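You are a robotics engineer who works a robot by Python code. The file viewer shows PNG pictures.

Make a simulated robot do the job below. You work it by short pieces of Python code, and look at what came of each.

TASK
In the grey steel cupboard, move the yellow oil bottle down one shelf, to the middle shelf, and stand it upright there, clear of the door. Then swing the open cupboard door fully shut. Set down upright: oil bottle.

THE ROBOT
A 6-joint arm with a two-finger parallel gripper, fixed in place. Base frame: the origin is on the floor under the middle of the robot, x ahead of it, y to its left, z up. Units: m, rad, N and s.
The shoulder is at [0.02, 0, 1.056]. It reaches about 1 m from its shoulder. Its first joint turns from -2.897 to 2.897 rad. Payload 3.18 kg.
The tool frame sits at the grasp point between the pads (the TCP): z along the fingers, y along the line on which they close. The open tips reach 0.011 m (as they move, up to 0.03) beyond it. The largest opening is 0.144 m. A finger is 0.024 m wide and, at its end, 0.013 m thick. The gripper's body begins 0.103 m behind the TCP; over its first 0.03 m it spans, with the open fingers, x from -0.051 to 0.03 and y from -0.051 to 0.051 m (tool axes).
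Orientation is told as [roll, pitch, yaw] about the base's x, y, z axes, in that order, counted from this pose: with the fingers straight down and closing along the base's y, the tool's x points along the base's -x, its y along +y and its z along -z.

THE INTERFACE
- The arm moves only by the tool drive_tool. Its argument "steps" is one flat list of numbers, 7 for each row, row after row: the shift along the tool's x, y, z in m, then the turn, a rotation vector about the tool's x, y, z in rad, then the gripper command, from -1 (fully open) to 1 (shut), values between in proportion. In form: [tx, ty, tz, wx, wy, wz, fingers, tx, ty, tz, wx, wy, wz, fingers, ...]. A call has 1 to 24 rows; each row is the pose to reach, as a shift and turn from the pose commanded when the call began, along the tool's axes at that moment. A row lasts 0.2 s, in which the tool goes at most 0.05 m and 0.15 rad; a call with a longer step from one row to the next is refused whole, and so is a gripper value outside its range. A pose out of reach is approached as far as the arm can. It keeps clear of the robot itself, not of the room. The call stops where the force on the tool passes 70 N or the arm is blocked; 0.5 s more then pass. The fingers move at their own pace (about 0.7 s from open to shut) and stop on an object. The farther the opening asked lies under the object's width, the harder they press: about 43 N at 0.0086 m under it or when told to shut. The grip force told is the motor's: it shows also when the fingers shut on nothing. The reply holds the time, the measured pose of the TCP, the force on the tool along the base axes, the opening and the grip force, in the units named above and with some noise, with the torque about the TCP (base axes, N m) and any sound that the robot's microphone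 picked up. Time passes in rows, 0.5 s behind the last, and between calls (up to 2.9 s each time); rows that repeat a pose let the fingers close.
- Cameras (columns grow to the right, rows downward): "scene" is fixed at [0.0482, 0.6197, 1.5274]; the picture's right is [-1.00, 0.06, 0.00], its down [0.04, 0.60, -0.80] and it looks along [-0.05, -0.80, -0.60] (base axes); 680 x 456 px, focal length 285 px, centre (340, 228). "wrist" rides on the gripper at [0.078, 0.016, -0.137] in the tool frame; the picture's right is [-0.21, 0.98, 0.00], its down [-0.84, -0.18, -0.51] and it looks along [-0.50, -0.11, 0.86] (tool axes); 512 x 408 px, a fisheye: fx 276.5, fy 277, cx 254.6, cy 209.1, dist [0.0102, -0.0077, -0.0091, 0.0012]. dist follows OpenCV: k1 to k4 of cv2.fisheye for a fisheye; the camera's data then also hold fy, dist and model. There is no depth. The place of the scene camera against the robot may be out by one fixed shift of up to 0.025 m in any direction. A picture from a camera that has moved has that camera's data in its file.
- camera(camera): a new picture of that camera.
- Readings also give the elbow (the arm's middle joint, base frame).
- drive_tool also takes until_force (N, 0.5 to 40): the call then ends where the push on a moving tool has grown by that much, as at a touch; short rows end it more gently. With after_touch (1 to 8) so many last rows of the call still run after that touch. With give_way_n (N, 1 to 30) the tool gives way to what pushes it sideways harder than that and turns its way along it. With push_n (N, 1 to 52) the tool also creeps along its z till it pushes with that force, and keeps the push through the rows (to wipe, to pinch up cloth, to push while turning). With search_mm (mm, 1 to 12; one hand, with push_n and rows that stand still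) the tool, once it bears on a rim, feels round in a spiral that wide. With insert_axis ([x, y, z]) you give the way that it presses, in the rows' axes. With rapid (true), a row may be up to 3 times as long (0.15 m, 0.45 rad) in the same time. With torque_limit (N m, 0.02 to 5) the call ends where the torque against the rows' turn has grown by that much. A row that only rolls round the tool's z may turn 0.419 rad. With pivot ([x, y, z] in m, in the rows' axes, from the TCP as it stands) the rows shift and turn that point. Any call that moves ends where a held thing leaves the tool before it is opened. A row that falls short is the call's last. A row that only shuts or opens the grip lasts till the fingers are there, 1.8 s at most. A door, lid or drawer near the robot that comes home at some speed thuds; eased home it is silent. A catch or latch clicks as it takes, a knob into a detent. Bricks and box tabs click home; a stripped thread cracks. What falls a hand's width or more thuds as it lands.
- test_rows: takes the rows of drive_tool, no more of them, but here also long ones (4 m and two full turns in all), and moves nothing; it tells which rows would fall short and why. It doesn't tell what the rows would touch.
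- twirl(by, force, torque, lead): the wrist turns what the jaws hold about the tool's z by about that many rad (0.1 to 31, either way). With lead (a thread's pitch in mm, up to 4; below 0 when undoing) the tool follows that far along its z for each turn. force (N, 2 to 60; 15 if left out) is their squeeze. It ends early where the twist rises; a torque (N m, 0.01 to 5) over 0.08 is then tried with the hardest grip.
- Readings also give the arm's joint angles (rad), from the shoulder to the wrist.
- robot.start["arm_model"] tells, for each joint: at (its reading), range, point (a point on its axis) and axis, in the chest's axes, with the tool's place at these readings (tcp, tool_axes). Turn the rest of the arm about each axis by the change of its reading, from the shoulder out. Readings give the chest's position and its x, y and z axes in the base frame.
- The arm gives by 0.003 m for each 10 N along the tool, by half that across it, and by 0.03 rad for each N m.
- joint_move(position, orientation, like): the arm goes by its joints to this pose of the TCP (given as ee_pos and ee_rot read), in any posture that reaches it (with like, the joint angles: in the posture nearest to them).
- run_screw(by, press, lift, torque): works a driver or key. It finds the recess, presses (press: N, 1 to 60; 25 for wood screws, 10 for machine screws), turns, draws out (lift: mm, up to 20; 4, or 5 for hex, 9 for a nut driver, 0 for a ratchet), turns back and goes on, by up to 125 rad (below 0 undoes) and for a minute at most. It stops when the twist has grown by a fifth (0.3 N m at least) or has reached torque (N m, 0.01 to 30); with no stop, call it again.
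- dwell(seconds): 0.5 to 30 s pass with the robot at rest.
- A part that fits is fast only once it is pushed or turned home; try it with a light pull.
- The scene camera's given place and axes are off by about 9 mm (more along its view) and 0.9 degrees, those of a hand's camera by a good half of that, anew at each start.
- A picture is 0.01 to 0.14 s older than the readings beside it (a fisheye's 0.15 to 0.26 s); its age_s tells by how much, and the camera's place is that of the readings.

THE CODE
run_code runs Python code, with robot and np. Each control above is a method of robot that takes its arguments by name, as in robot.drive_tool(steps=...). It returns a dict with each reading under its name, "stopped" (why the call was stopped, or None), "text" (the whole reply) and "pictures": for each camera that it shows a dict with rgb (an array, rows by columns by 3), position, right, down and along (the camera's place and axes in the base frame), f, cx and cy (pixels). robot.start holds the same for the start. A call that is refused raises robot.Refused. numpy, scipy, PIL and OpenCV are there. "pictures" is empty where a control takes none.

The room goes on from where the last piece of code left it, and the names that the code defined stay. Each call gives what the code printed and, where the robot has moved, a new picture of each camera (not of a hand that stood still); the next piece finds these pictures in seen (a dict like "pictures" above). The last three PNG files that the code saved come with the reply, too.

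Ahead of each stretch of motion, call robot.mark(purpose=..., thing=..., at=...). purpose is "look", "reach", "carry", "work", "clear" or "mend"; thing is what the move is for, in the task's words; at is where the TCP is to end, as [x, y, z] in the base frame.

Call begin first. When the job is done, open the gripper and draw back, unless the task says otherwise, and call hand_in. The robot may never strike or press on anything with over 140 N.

Request:
begin()

```text
The code runs in /workdir/runs/start0.
t: 0.0
ee_pos: [0.4264, 0.1013, 0.9572]
ee_rot: [0.0, 0.001, 0.001]
wrist_force: [0.2, 0.4, 0.1]
ft_torque: [-0.01, -0.01, -0.01]
grip_width: 0.1435
finger_force: 0.0
joint angles: [-0.243, 0.281, 0.0, 2.039, 0.0, 0.822, 0.243]
elbow: [0.1633, 0.0348, 1.4251]
chest position: [-0.0009, 0.0004, 1.0564]
chest axes: [[1.0, 0.0, 0.0], [0.0, 1.0, 0.0], [0.0, 0.0, 1.0]]
at 0 s; pictures: scene, wrist
```

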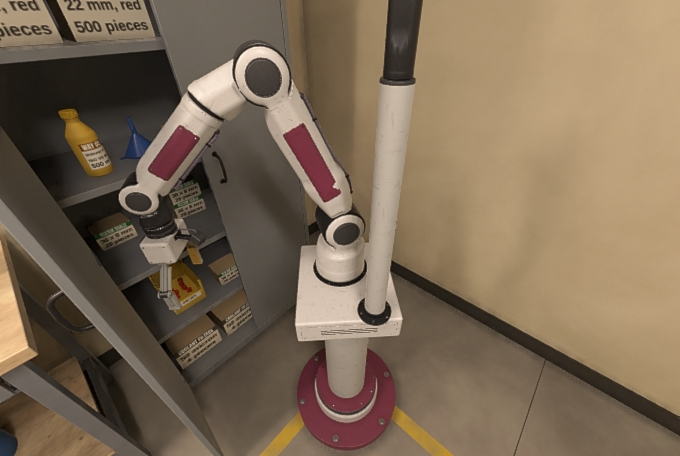

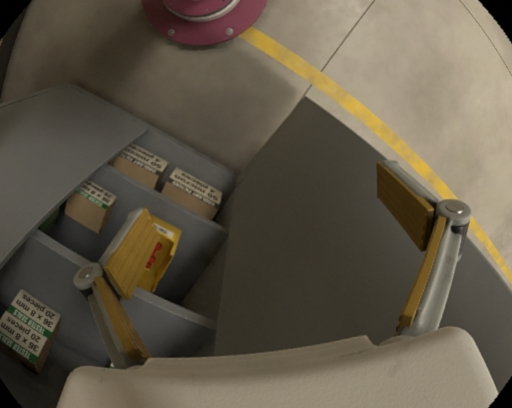

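```python
from PIL import Image
import json
s=robot.start
for k,v in s.items():
    if k not in('pictures',): print(k,':',v)
for c,p in s['pictures'].items():
    print(c,{k:v for k,v in p.items() if k!='rgb'})
im=Image.fromarray(s['pictures']['scene']['rgb'])
im.crop((0,0,340,228)).resize((1360,912),Image.LANCZOS).save('a.png')
im.crop((0,180,340,456)).resize((1360,1104),Image.LANCZOS).save('b.png')
Image.fromarray(s['pictures']['wrist']['rgb']).resize((1280,1020),Image.LANCZOS).save('c.png')
```

```text
stopped : None
text : t: 0.0
ee_pos: [0.4264, 0.1013, 0.9572]
ee_rot: [0.0, 0.001, 0.001]
wrist_force: [0.2, 0.4, 0.1]
ft_torque: [-0.01, -0.01, -0.01]
grip_width: 0.1435
finger_force: 0.0
joint angles: [-0.243, 0.281, 0.0, 2.039, 0.0, 0.822, 0.243]
elbow: [0.1633, 0.0348, 1.4251]
chest position: [-0.0009, 0.0004, 1.0564]
chest axes: [[1.0, 0.0, 0.0], [0.0, 1.0, 0.0], [0.0, 0.0, 1.0]]
t : 0.0
ee_pos : [0.4264, 0.1013, 0.9572]
ee_rot : [0.0, 0.001, 0.001]
wrist_force : [0.2, 0.4, 0.1]
ft_torque : [-0.01, -0.01, -0.01]
grip_width : 0.1435
finger_force : 0.0
joint angles : [-0.243, 0.281, 0.0, 2.039, 0.0, 0.822, 0.243]
elbow : [0.1633, 0.0348, 1.4251]
chest position : [-0.0009, 0.0004, 1.0564]
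chest axes : [[1.0, 0.0, 0.0], [0.0, 1.0, 0.0], [0.0, 0.0, 1.0]]
arm_model : {'at': [-0.2426, 0.2817, 0.0, 2.03785, 0.00017, 0.82205, 0.24243], 'range': [[-2.86234, 2.86234], [-1.46608, 2.05949], [0.0, 0.0], [0.03491, 2.56563], [-2.86234, 2.86234], [-2.00713, 0.95993], [-3.00197, 3.00197]], 'point': [[0.02, 0.0, -0.1684], [0.02, 0.0, 0.0], [0.0518, 0.0079, 0.1134], [0.1618, 0.0351, 0.3673], [0.2637, 0.0603, 0.3221], [0.4264, 0.1006, 0.1663], [0.4264, 0.1006, 0.0963]], 'axis': [[0.0, 0.0, -1.0], [-0.2403, 0.9707, 0.0], [0.0, 0.0, 0.0], [-0.2403, 0.9707, 0.0], [0.7111, 0.176, -0.6807], [-0.2402, 0.9707, 0.0001], [0.0, 0.0001, -1.0]], 'slides': [False, False, False, False, False, False, False], 'tcp': [0.4265, 0.1007, -0.0997], 'tool_axes': [[-1.0, -0.0001, 0.0], [-0.0001, 1.0, 0.0001], [0.0, 0.0001, -1.0]]}
scene {'position': array([0.0482, 0.6197, 1.5274]), 'right': array([-0.9983,  0.0588,  0.    ]), 'down': array([ 0.0352,  0.5969, -0.8016]), 'along': array([-0.0471, -0.8002, -0.5979]), 'f': 285.1, 'cx': 340.0, 'cy': 228.0, 'age_s': 0.03}
wrist {'position': array([0.3482, 0.1175, 1.0929]), 'right': array([ 2.082e-01,  9.781e-01, -6.000e-04]), 'down': array([ 0.8425, -0.179 ,  0.5082]), 'along': array([ 0.4969, -0.1064, -0.8613]), 'f': 276.5, 'cx': 254.6, 'cy': 209.1, 'fy': 277.0, 'dist': array([ 0.0102, -0.0077, -0.0091,  0.0012]), 'model': 'fisheye', 'age_s': 0.203}
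at 0 s; pictures: a.png, b.png, c.png
```

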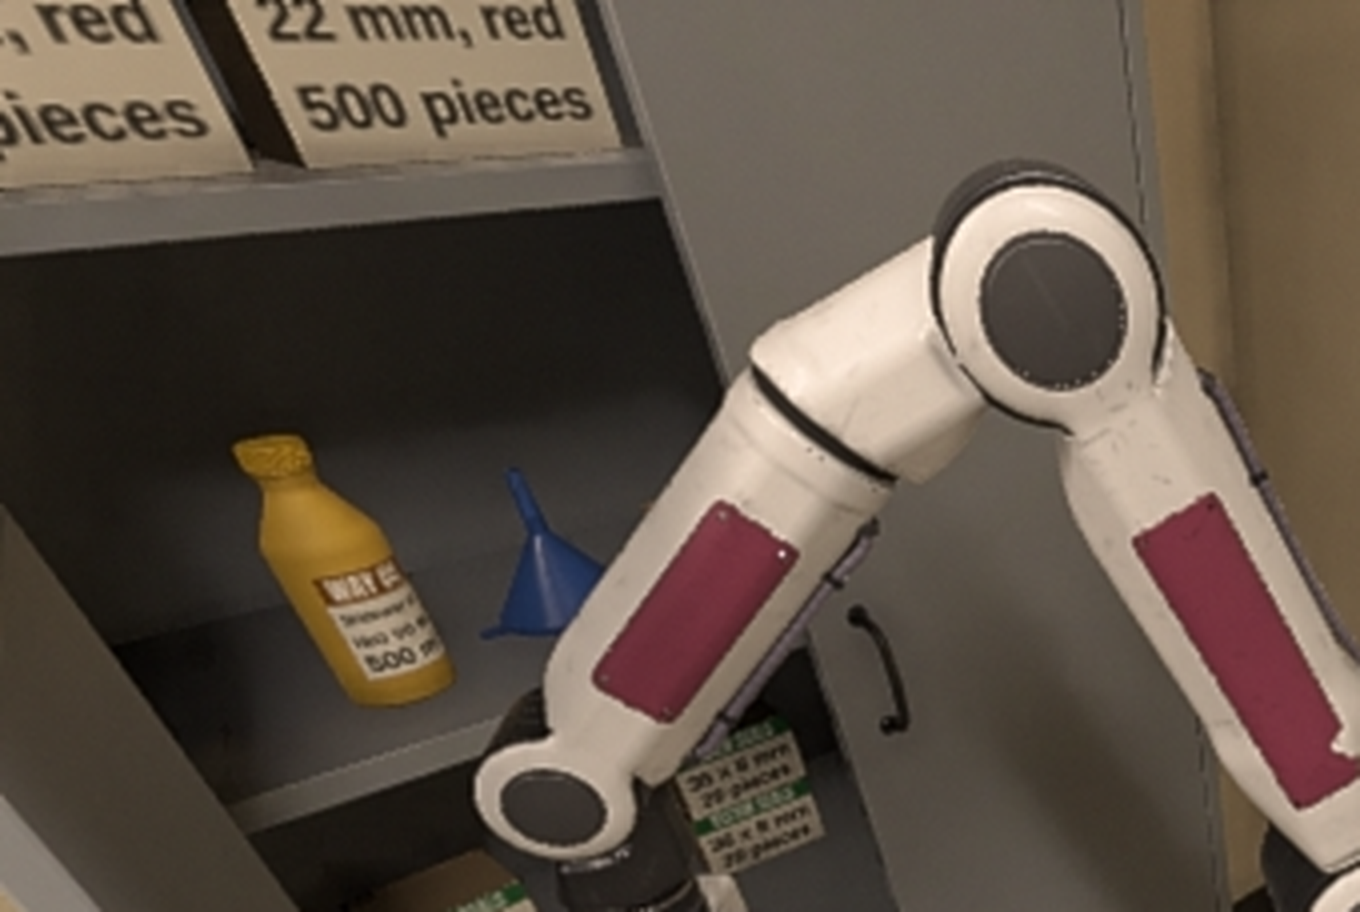

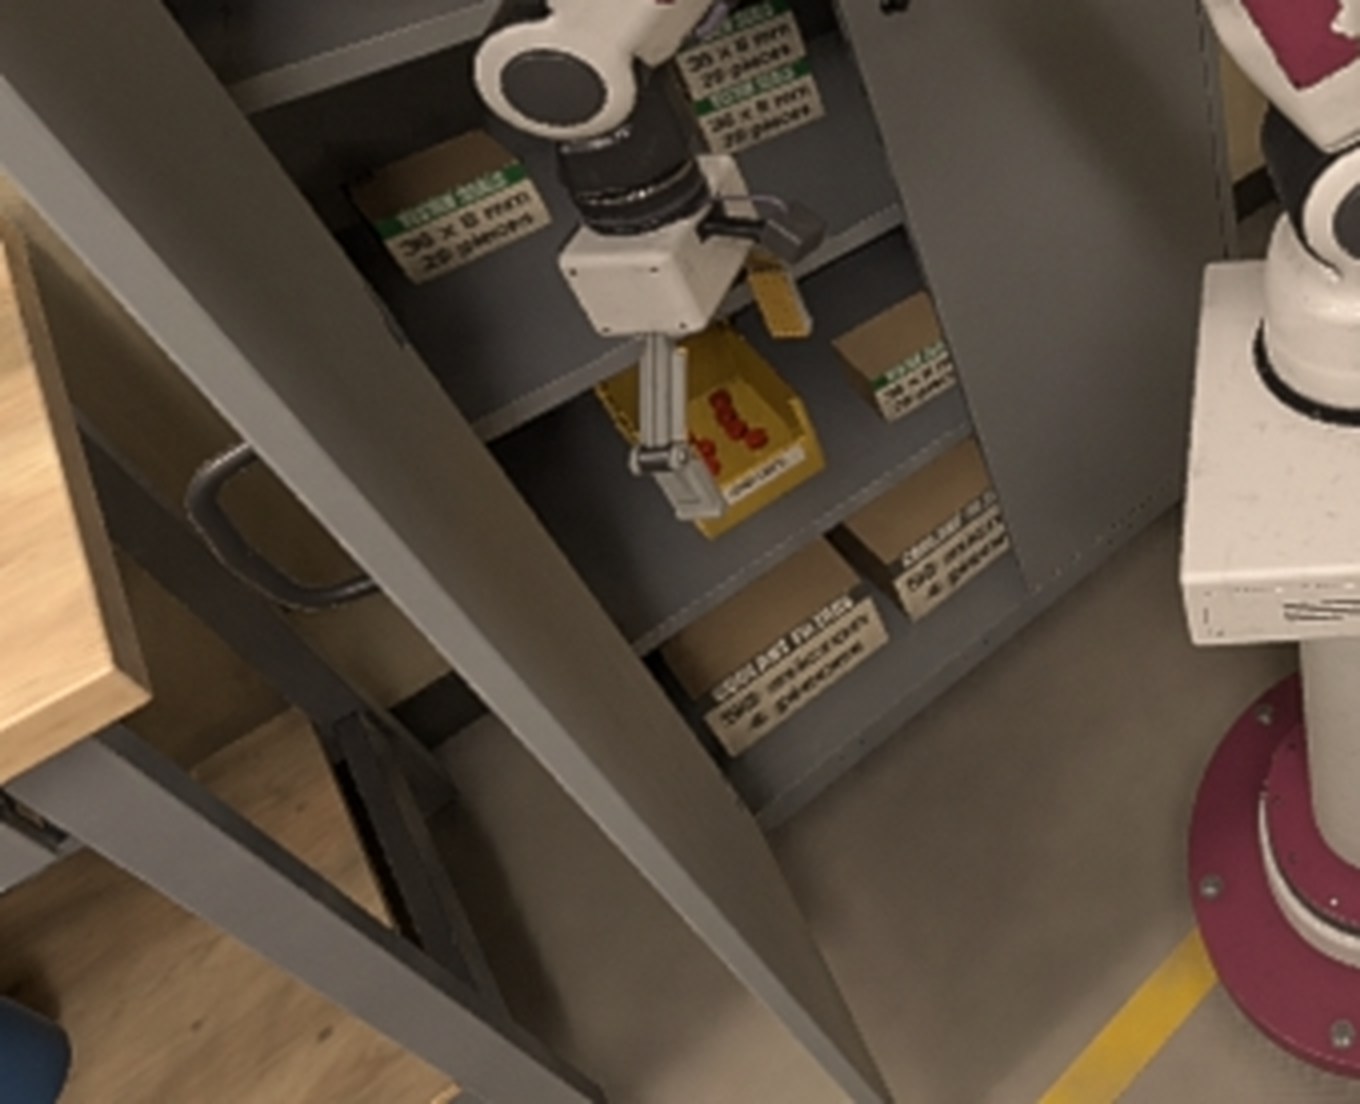

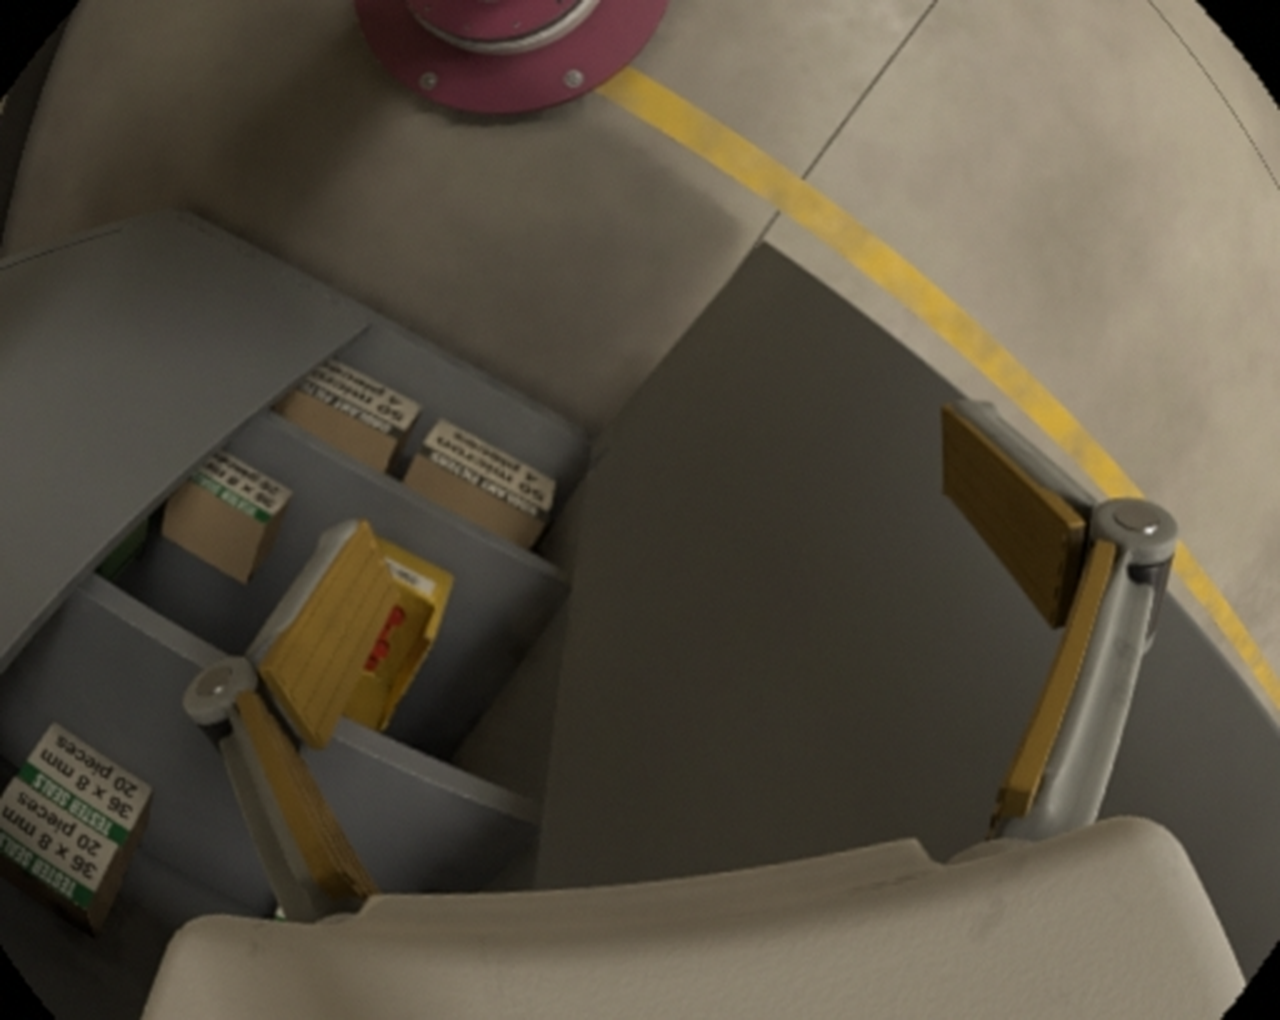

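```python
import cv2
from scipy.spatial.transform import Rotation as Rot
np.set_printoptions(precision=4,suppress=True,linewidth=150)
def ray(p,u,v):
    if p.get('model')=='fisheye':
        xd=(u-p['cx'])/p['f']; yd=(v-p['cy'])/p['fy']; td=np.hypot(xd,yd); k=p['dist']; t=td
        for _ in range(30):
            t-= (t*(1+k[0]*t**2+k[1]*t**4+k[2]*t**6+k[3]*t**8)-td)/(1+3*k[0]*t**2+5*k[1]*t**4+7*k[2]*t**6+9*k[3]*t**8)
        d=np.array([np.sin(t)*xd/max(td,1e-9),np.sin(t)*yd/max(td,1e-9),np.cos(t)])
    else:
        d=np.array([(u-p['cx'])/p['f'],(v-p['cy'])/p['f'],1.])
    w=d[0]*np.array(p['right'])+d[1]*np.array(p['down'])+d[2]*np.array(p['along'])
    return np.array(p['position']),w/np.linalg.norm(w)
def proj(p,X):
    X=np.atleast_2d(X)-np.array(p['position'])
    x=X@p['right'];y=X@p['down'];z=X@p['along']
    if p.get('model')=='fisheye':
        r=np.hypot(x,y);t=np.arctan2(r,z);k=p['dist']
        td=t*(1+k[0]*t**2+k[1]*t**4+k[2]*t**6+k[3]*t**8)
        return np.c_[p['cx']+p['f']*td*x/r,p['cy']+p['fy']*td*y/r]
    return np.c_[p['cx']+p['f']*x/z,p['cy']+p['f']*y/z]
def tri(*rays):
    A=np.zeros((3,3));b=np.zeros(3)
    for o,d in rays:
        M=np.eye(3)-np.outer(d,d);A+=M;b+=M@o
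    X=np.linalg.solve(A,b)
    return X,[round(float(np.linalg.norm(np.cross(X-o,d))),4) for o,d in rays]
def onz(r,z):
    o,d=r;return o+d*(z-o[2])/d[2]
def avgpic(cam,n=6):
    ps=[robot.camera(camera=cam)['pictures'][cam] for _ in range(n)]
    p=dict(ps[-1]);p['rgb']=np.mean([q['rgb'].astype(float) for q in ps],0)
    for k in('position','right','down','along'): p[k]=np.mean([q[k] for q in ps],0)
    return p
def zoom(p,box,sc,fn,gamma=0.7,grid=10,lines=None):
    from PIL import ImageDraw
    a=(np.clip(p['rgb']/255.,0,1)**gamma*255).astype(np.uint8)
    im=Image.fromarray(a).crop(box).resize((int((box[2]-box[0])*sc),int((box[3]-box[1])*sc)),Image.BICUBIC)
    d=ImageDraw.Draw(im)
    T=lambda u,v:((u+.5-box[0])*sc,(v+.5-box[1])*sc)
    if grid:
        for u in range((box[0]//grid+1)*grid,box[2],grid):
            x=T(u,0)[0];d.line([(x,0),(x,8)],fill=(0,255,255));d.text((x-8,10),str(u),fill=(0,255,255))
            for v in range((box[1]//grid+1)*grid,box[3],grid):
                y=T(0,v)[1];d.ellipse([x-1,y-1,x+1,y+1],fill=(0,255,255))
        for v in range((box[1]//grid+1)*grid,box[3],grid):
            y=T(0,v)[1];d.line([(0,y),(8,y)],fill=(0,255,255));d.text((10,y-5),str(v),fill=(0,255,255))
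    for L in (lines or []):
        L=np.array(L,float)
        pts=np.vstack([np.linspace(L[i],L[i+1],25) for i in range(len(L)-1)])
        pts=pts[(pts-p['position'])@p['along']>0.02]
        if len(pts)>1: d.line([T(*q) for q in proj(p,pts)],fill=(255,0,0))
    im.save(fn)
S0=avgpic('scene');W0=avgpic('wrist')
zoom(S0,(80,170,270,330),7,'a.png')
zoom(S0,(140,280,320,456),7,'b.png')
zoom(W0,(0,70,260,380),4.5,'c.png',grid=20)
```

```text
at 0 s; pictures: a.png, b.png, c.png
```

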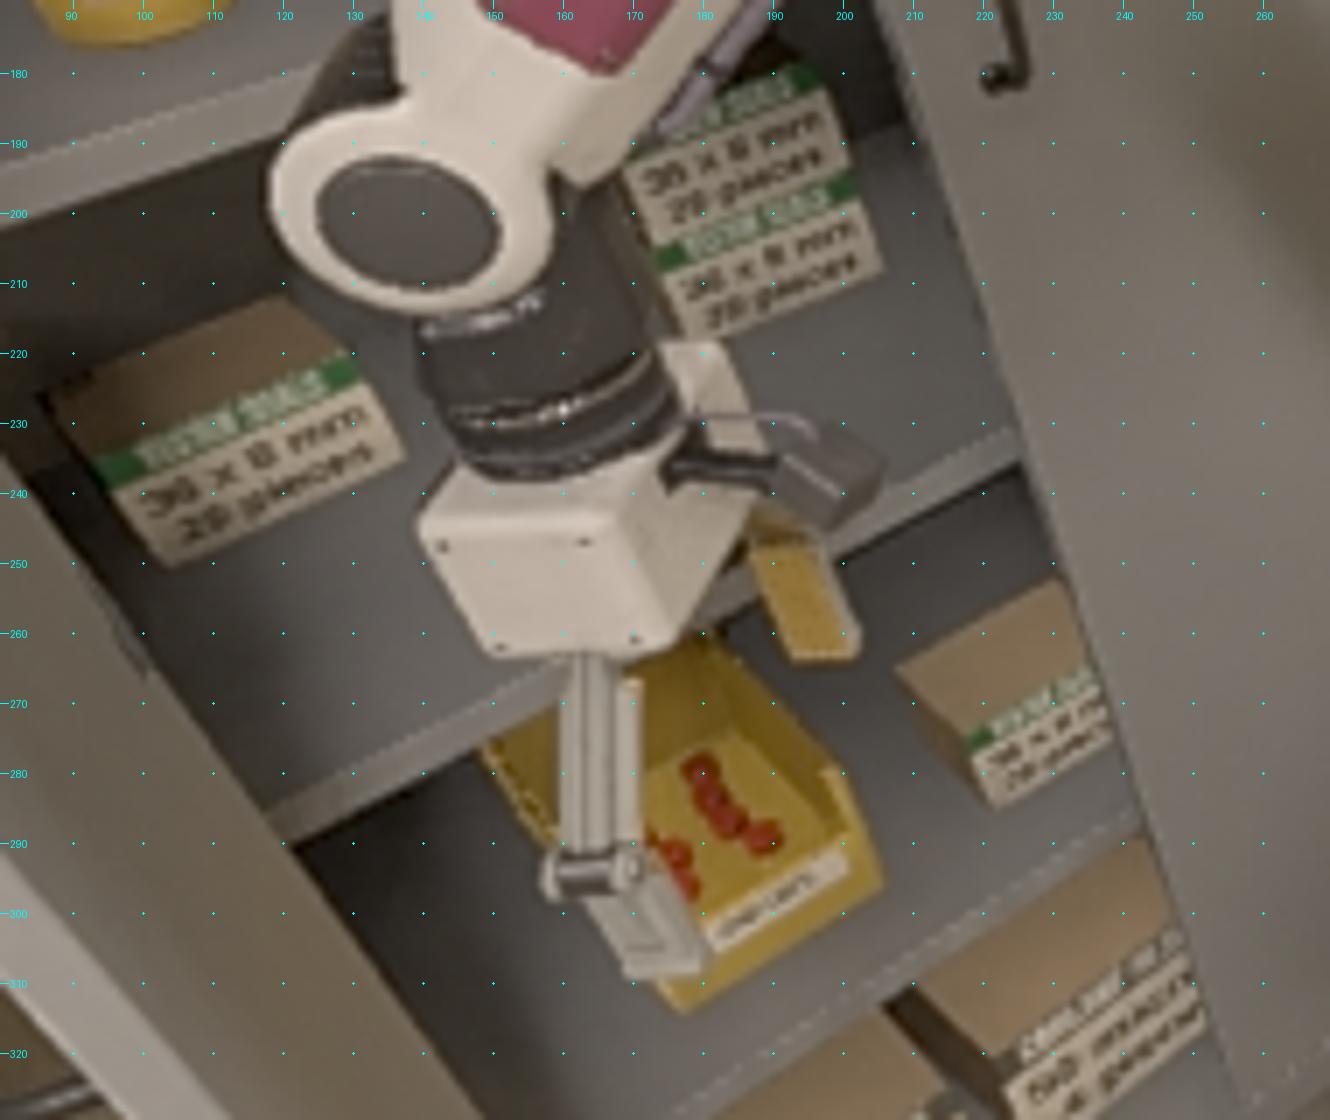

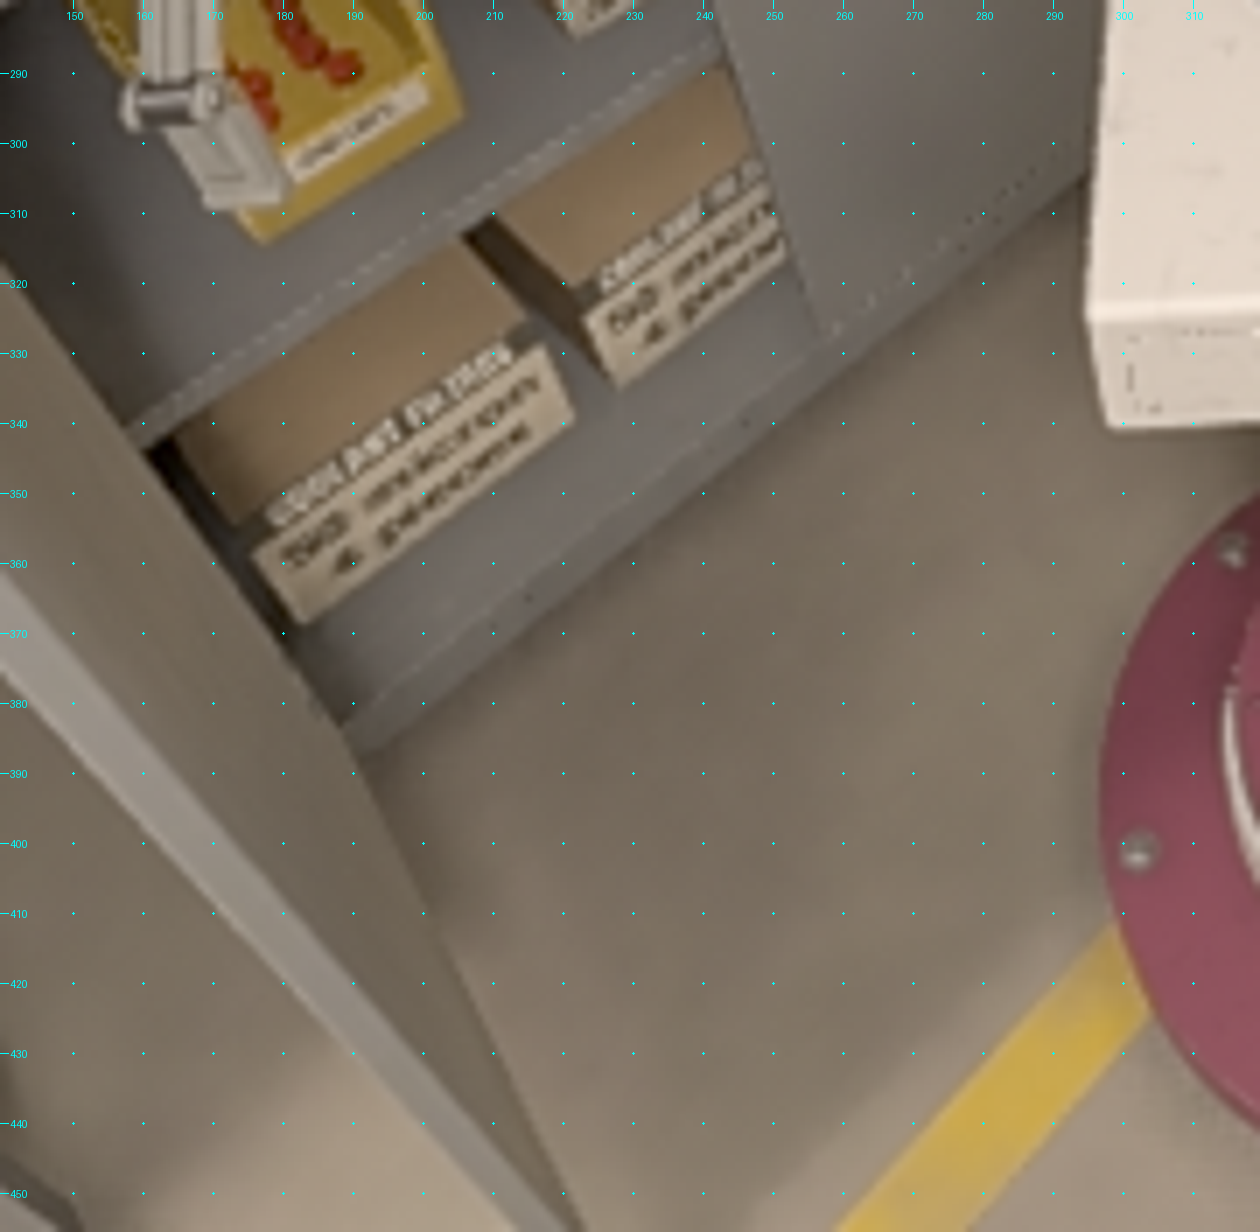

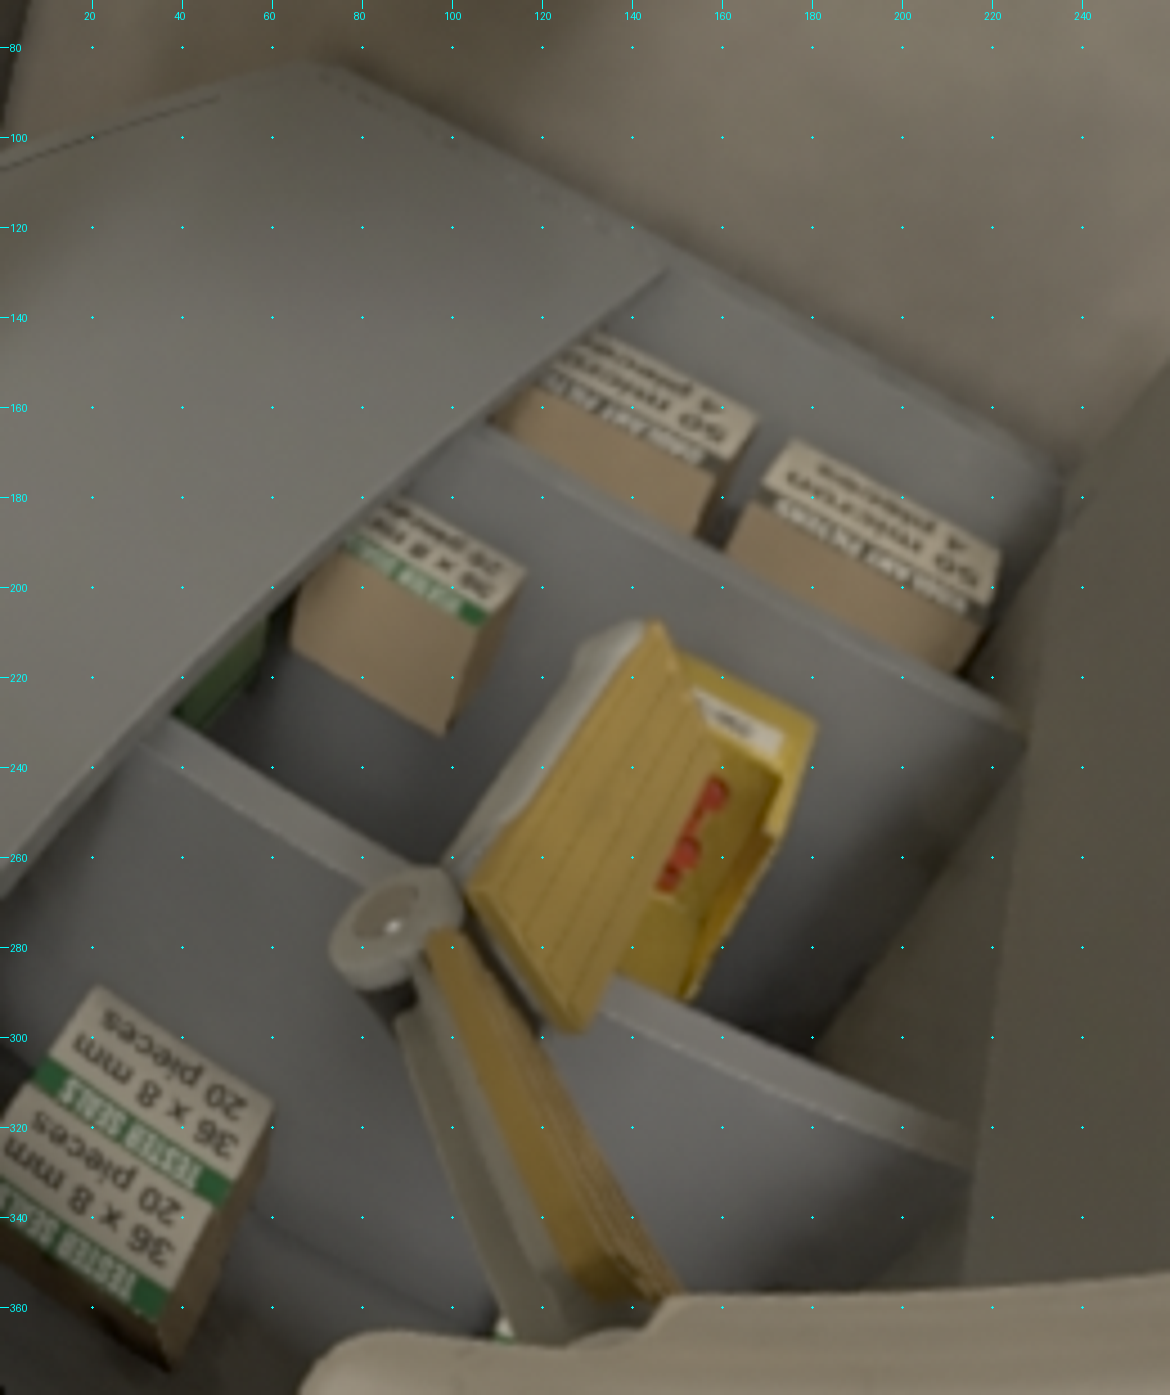

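```python
M={'stackBR':((205.5,208),(21,288.5)),'stackBL':((177.5,219.5),(60.5,315)),'stackG':((174,208.3),(50.5,332)),
'coolBL':((182.7,368.7),(222,192)),'coolBR':((221.7,339),(175.7,167)),'cool2BL':((227.7,335.3),(168,162)),
'bin':((177,314.5),(181.3,230)),'small':((221.7,285.3),(116.5,196)),'smalltop':((207.5,264.7),(98,233)),'cdoor':((257,328),(147.5,129.5)),
'odoor':((224,458),(306,96.5)),'bolt1':((302,401.5),(229,31)),'bolt2':((315.5,358),(171,32))}
for k,(a,b) in M.items(): print(k,*tri(ray(S0,*a),ray(W0,*b)))
print(proj(S0,[[0.4264,0.1013+0.072,0.946],[0.4264,0.1013-0.072,0.946],[0,0,0],[0.02,0,1.056],[0.1633,0.0348,1.4251]]))
zoom(S0,(0,20,200,220),6,'a.png')
zoom(S0,(0,200,200,400),6,'b.png')
zoom(S0,(140,0,340,200),6,'c.png')
```

```text
stackBR [ 0.7714 -0.8563  0.6093] [0.0078, 0.0078]
stackBL [ 0.786  -0.5595  0.7198] [0.0156, 0.0156]
stackG [ 0.7823 -0.5601  0.7857] [0.016, 0.016]
coolBL [ 0.7479 -0.0906  0.217 ] [0.0112, 0.0112]
coolBR [ 0.6134 -0.2289  0.2172] [0.017, 0.017]
cool2BL [ 0.5943 -0.258   0.2007] [0.0168, 0.0168]
bin [ 0.6673 -0.1302  0.5634] [0.0056, 0.0056]
small [ 0.5316 -0.2562  0.5765] [0.0161, 0.0161]
smalltop [ 0.4774 -0.121   0.8348] [0.0122, 0.0122]
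cdoor [ 0.4674 -0.3226  0.1466] [0.0212, 0.0212]
odoor [0.4803 0.2527 0.181 ] [0.0131, 0.0131]
bolt1 [0.2057 0.0444 0.095 ] [0.0193, 0.0193]
bolt2 [ 0.1469 -0.1588  0.0883] [0.0233, 0.0233]
[[172.4274 316.3528]
 [193.4873 273.1164]
 [342.3593 400.2591]
 [336.9676 230.5553]
 [258.7362  84.8071]]
at 0 s; pictures: a.png, b.png, c.png
```

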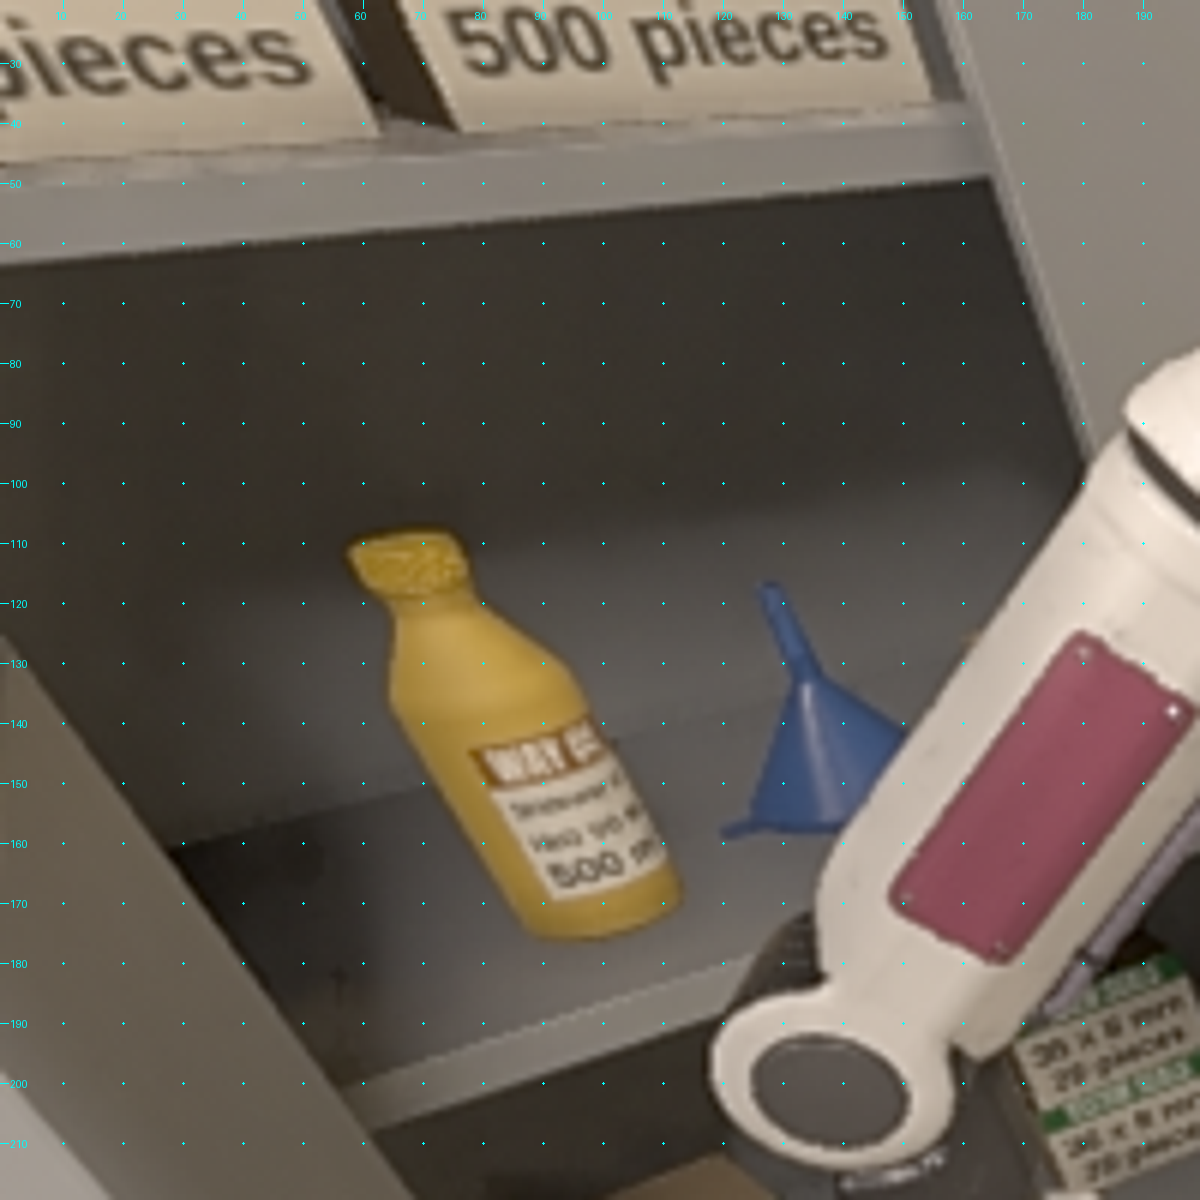

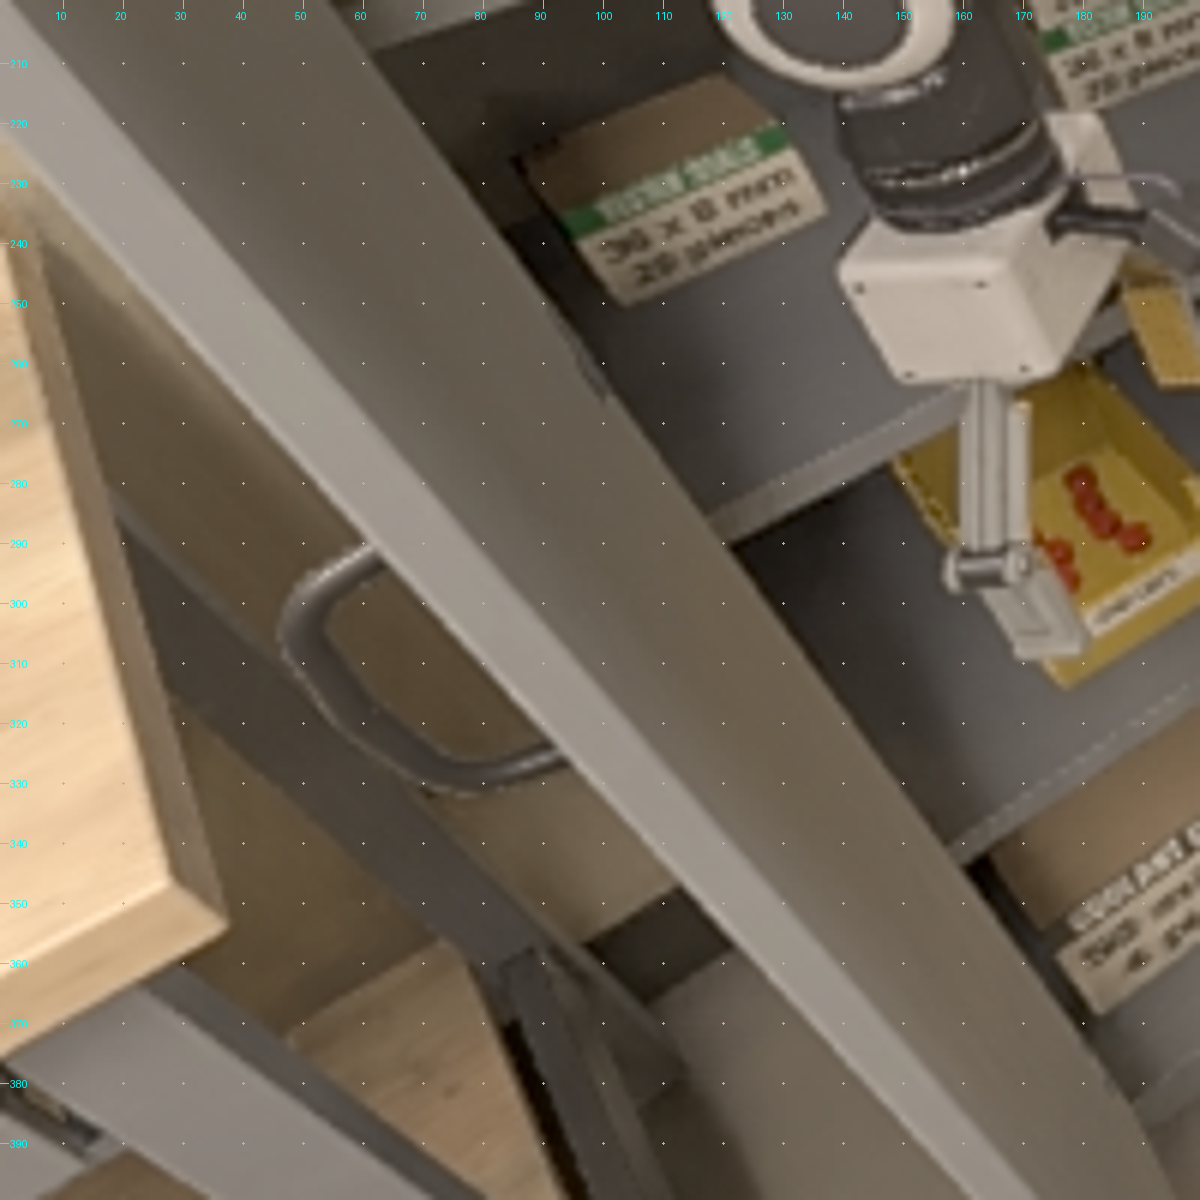

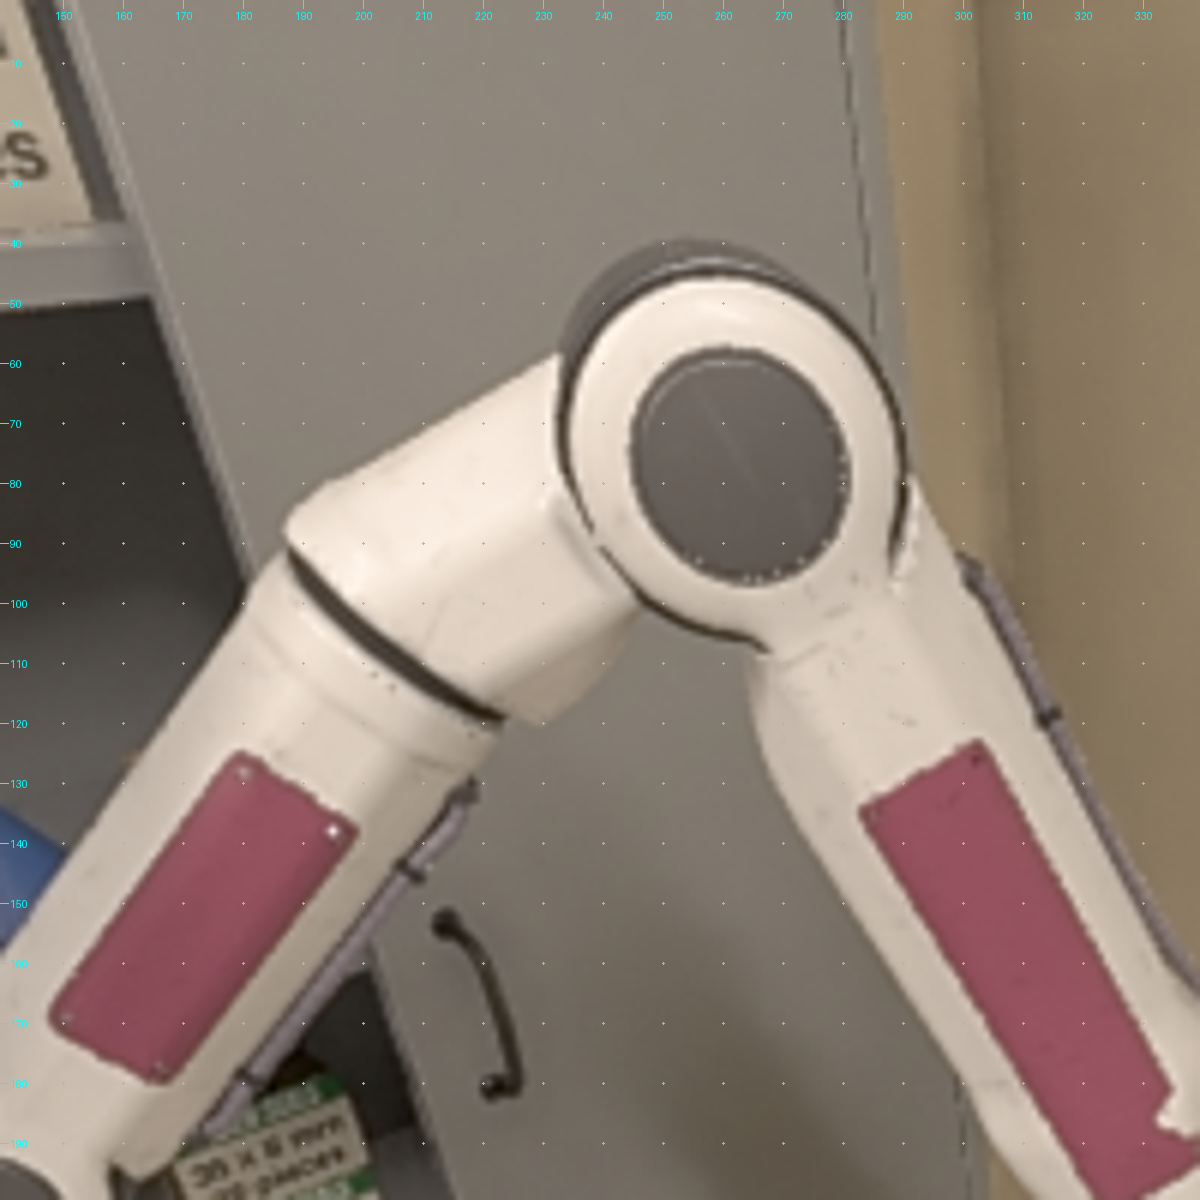

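```python
zoom(S0,(280,190,420,340),7,'a.png')
zoom(S0,(280,330,420,456),8,'b.png')
zoom(W0,(130,0,400,200),5,'c.png',grid=10)
```

```text
at 0 s; pictures: a.png, b.png, c.png
```

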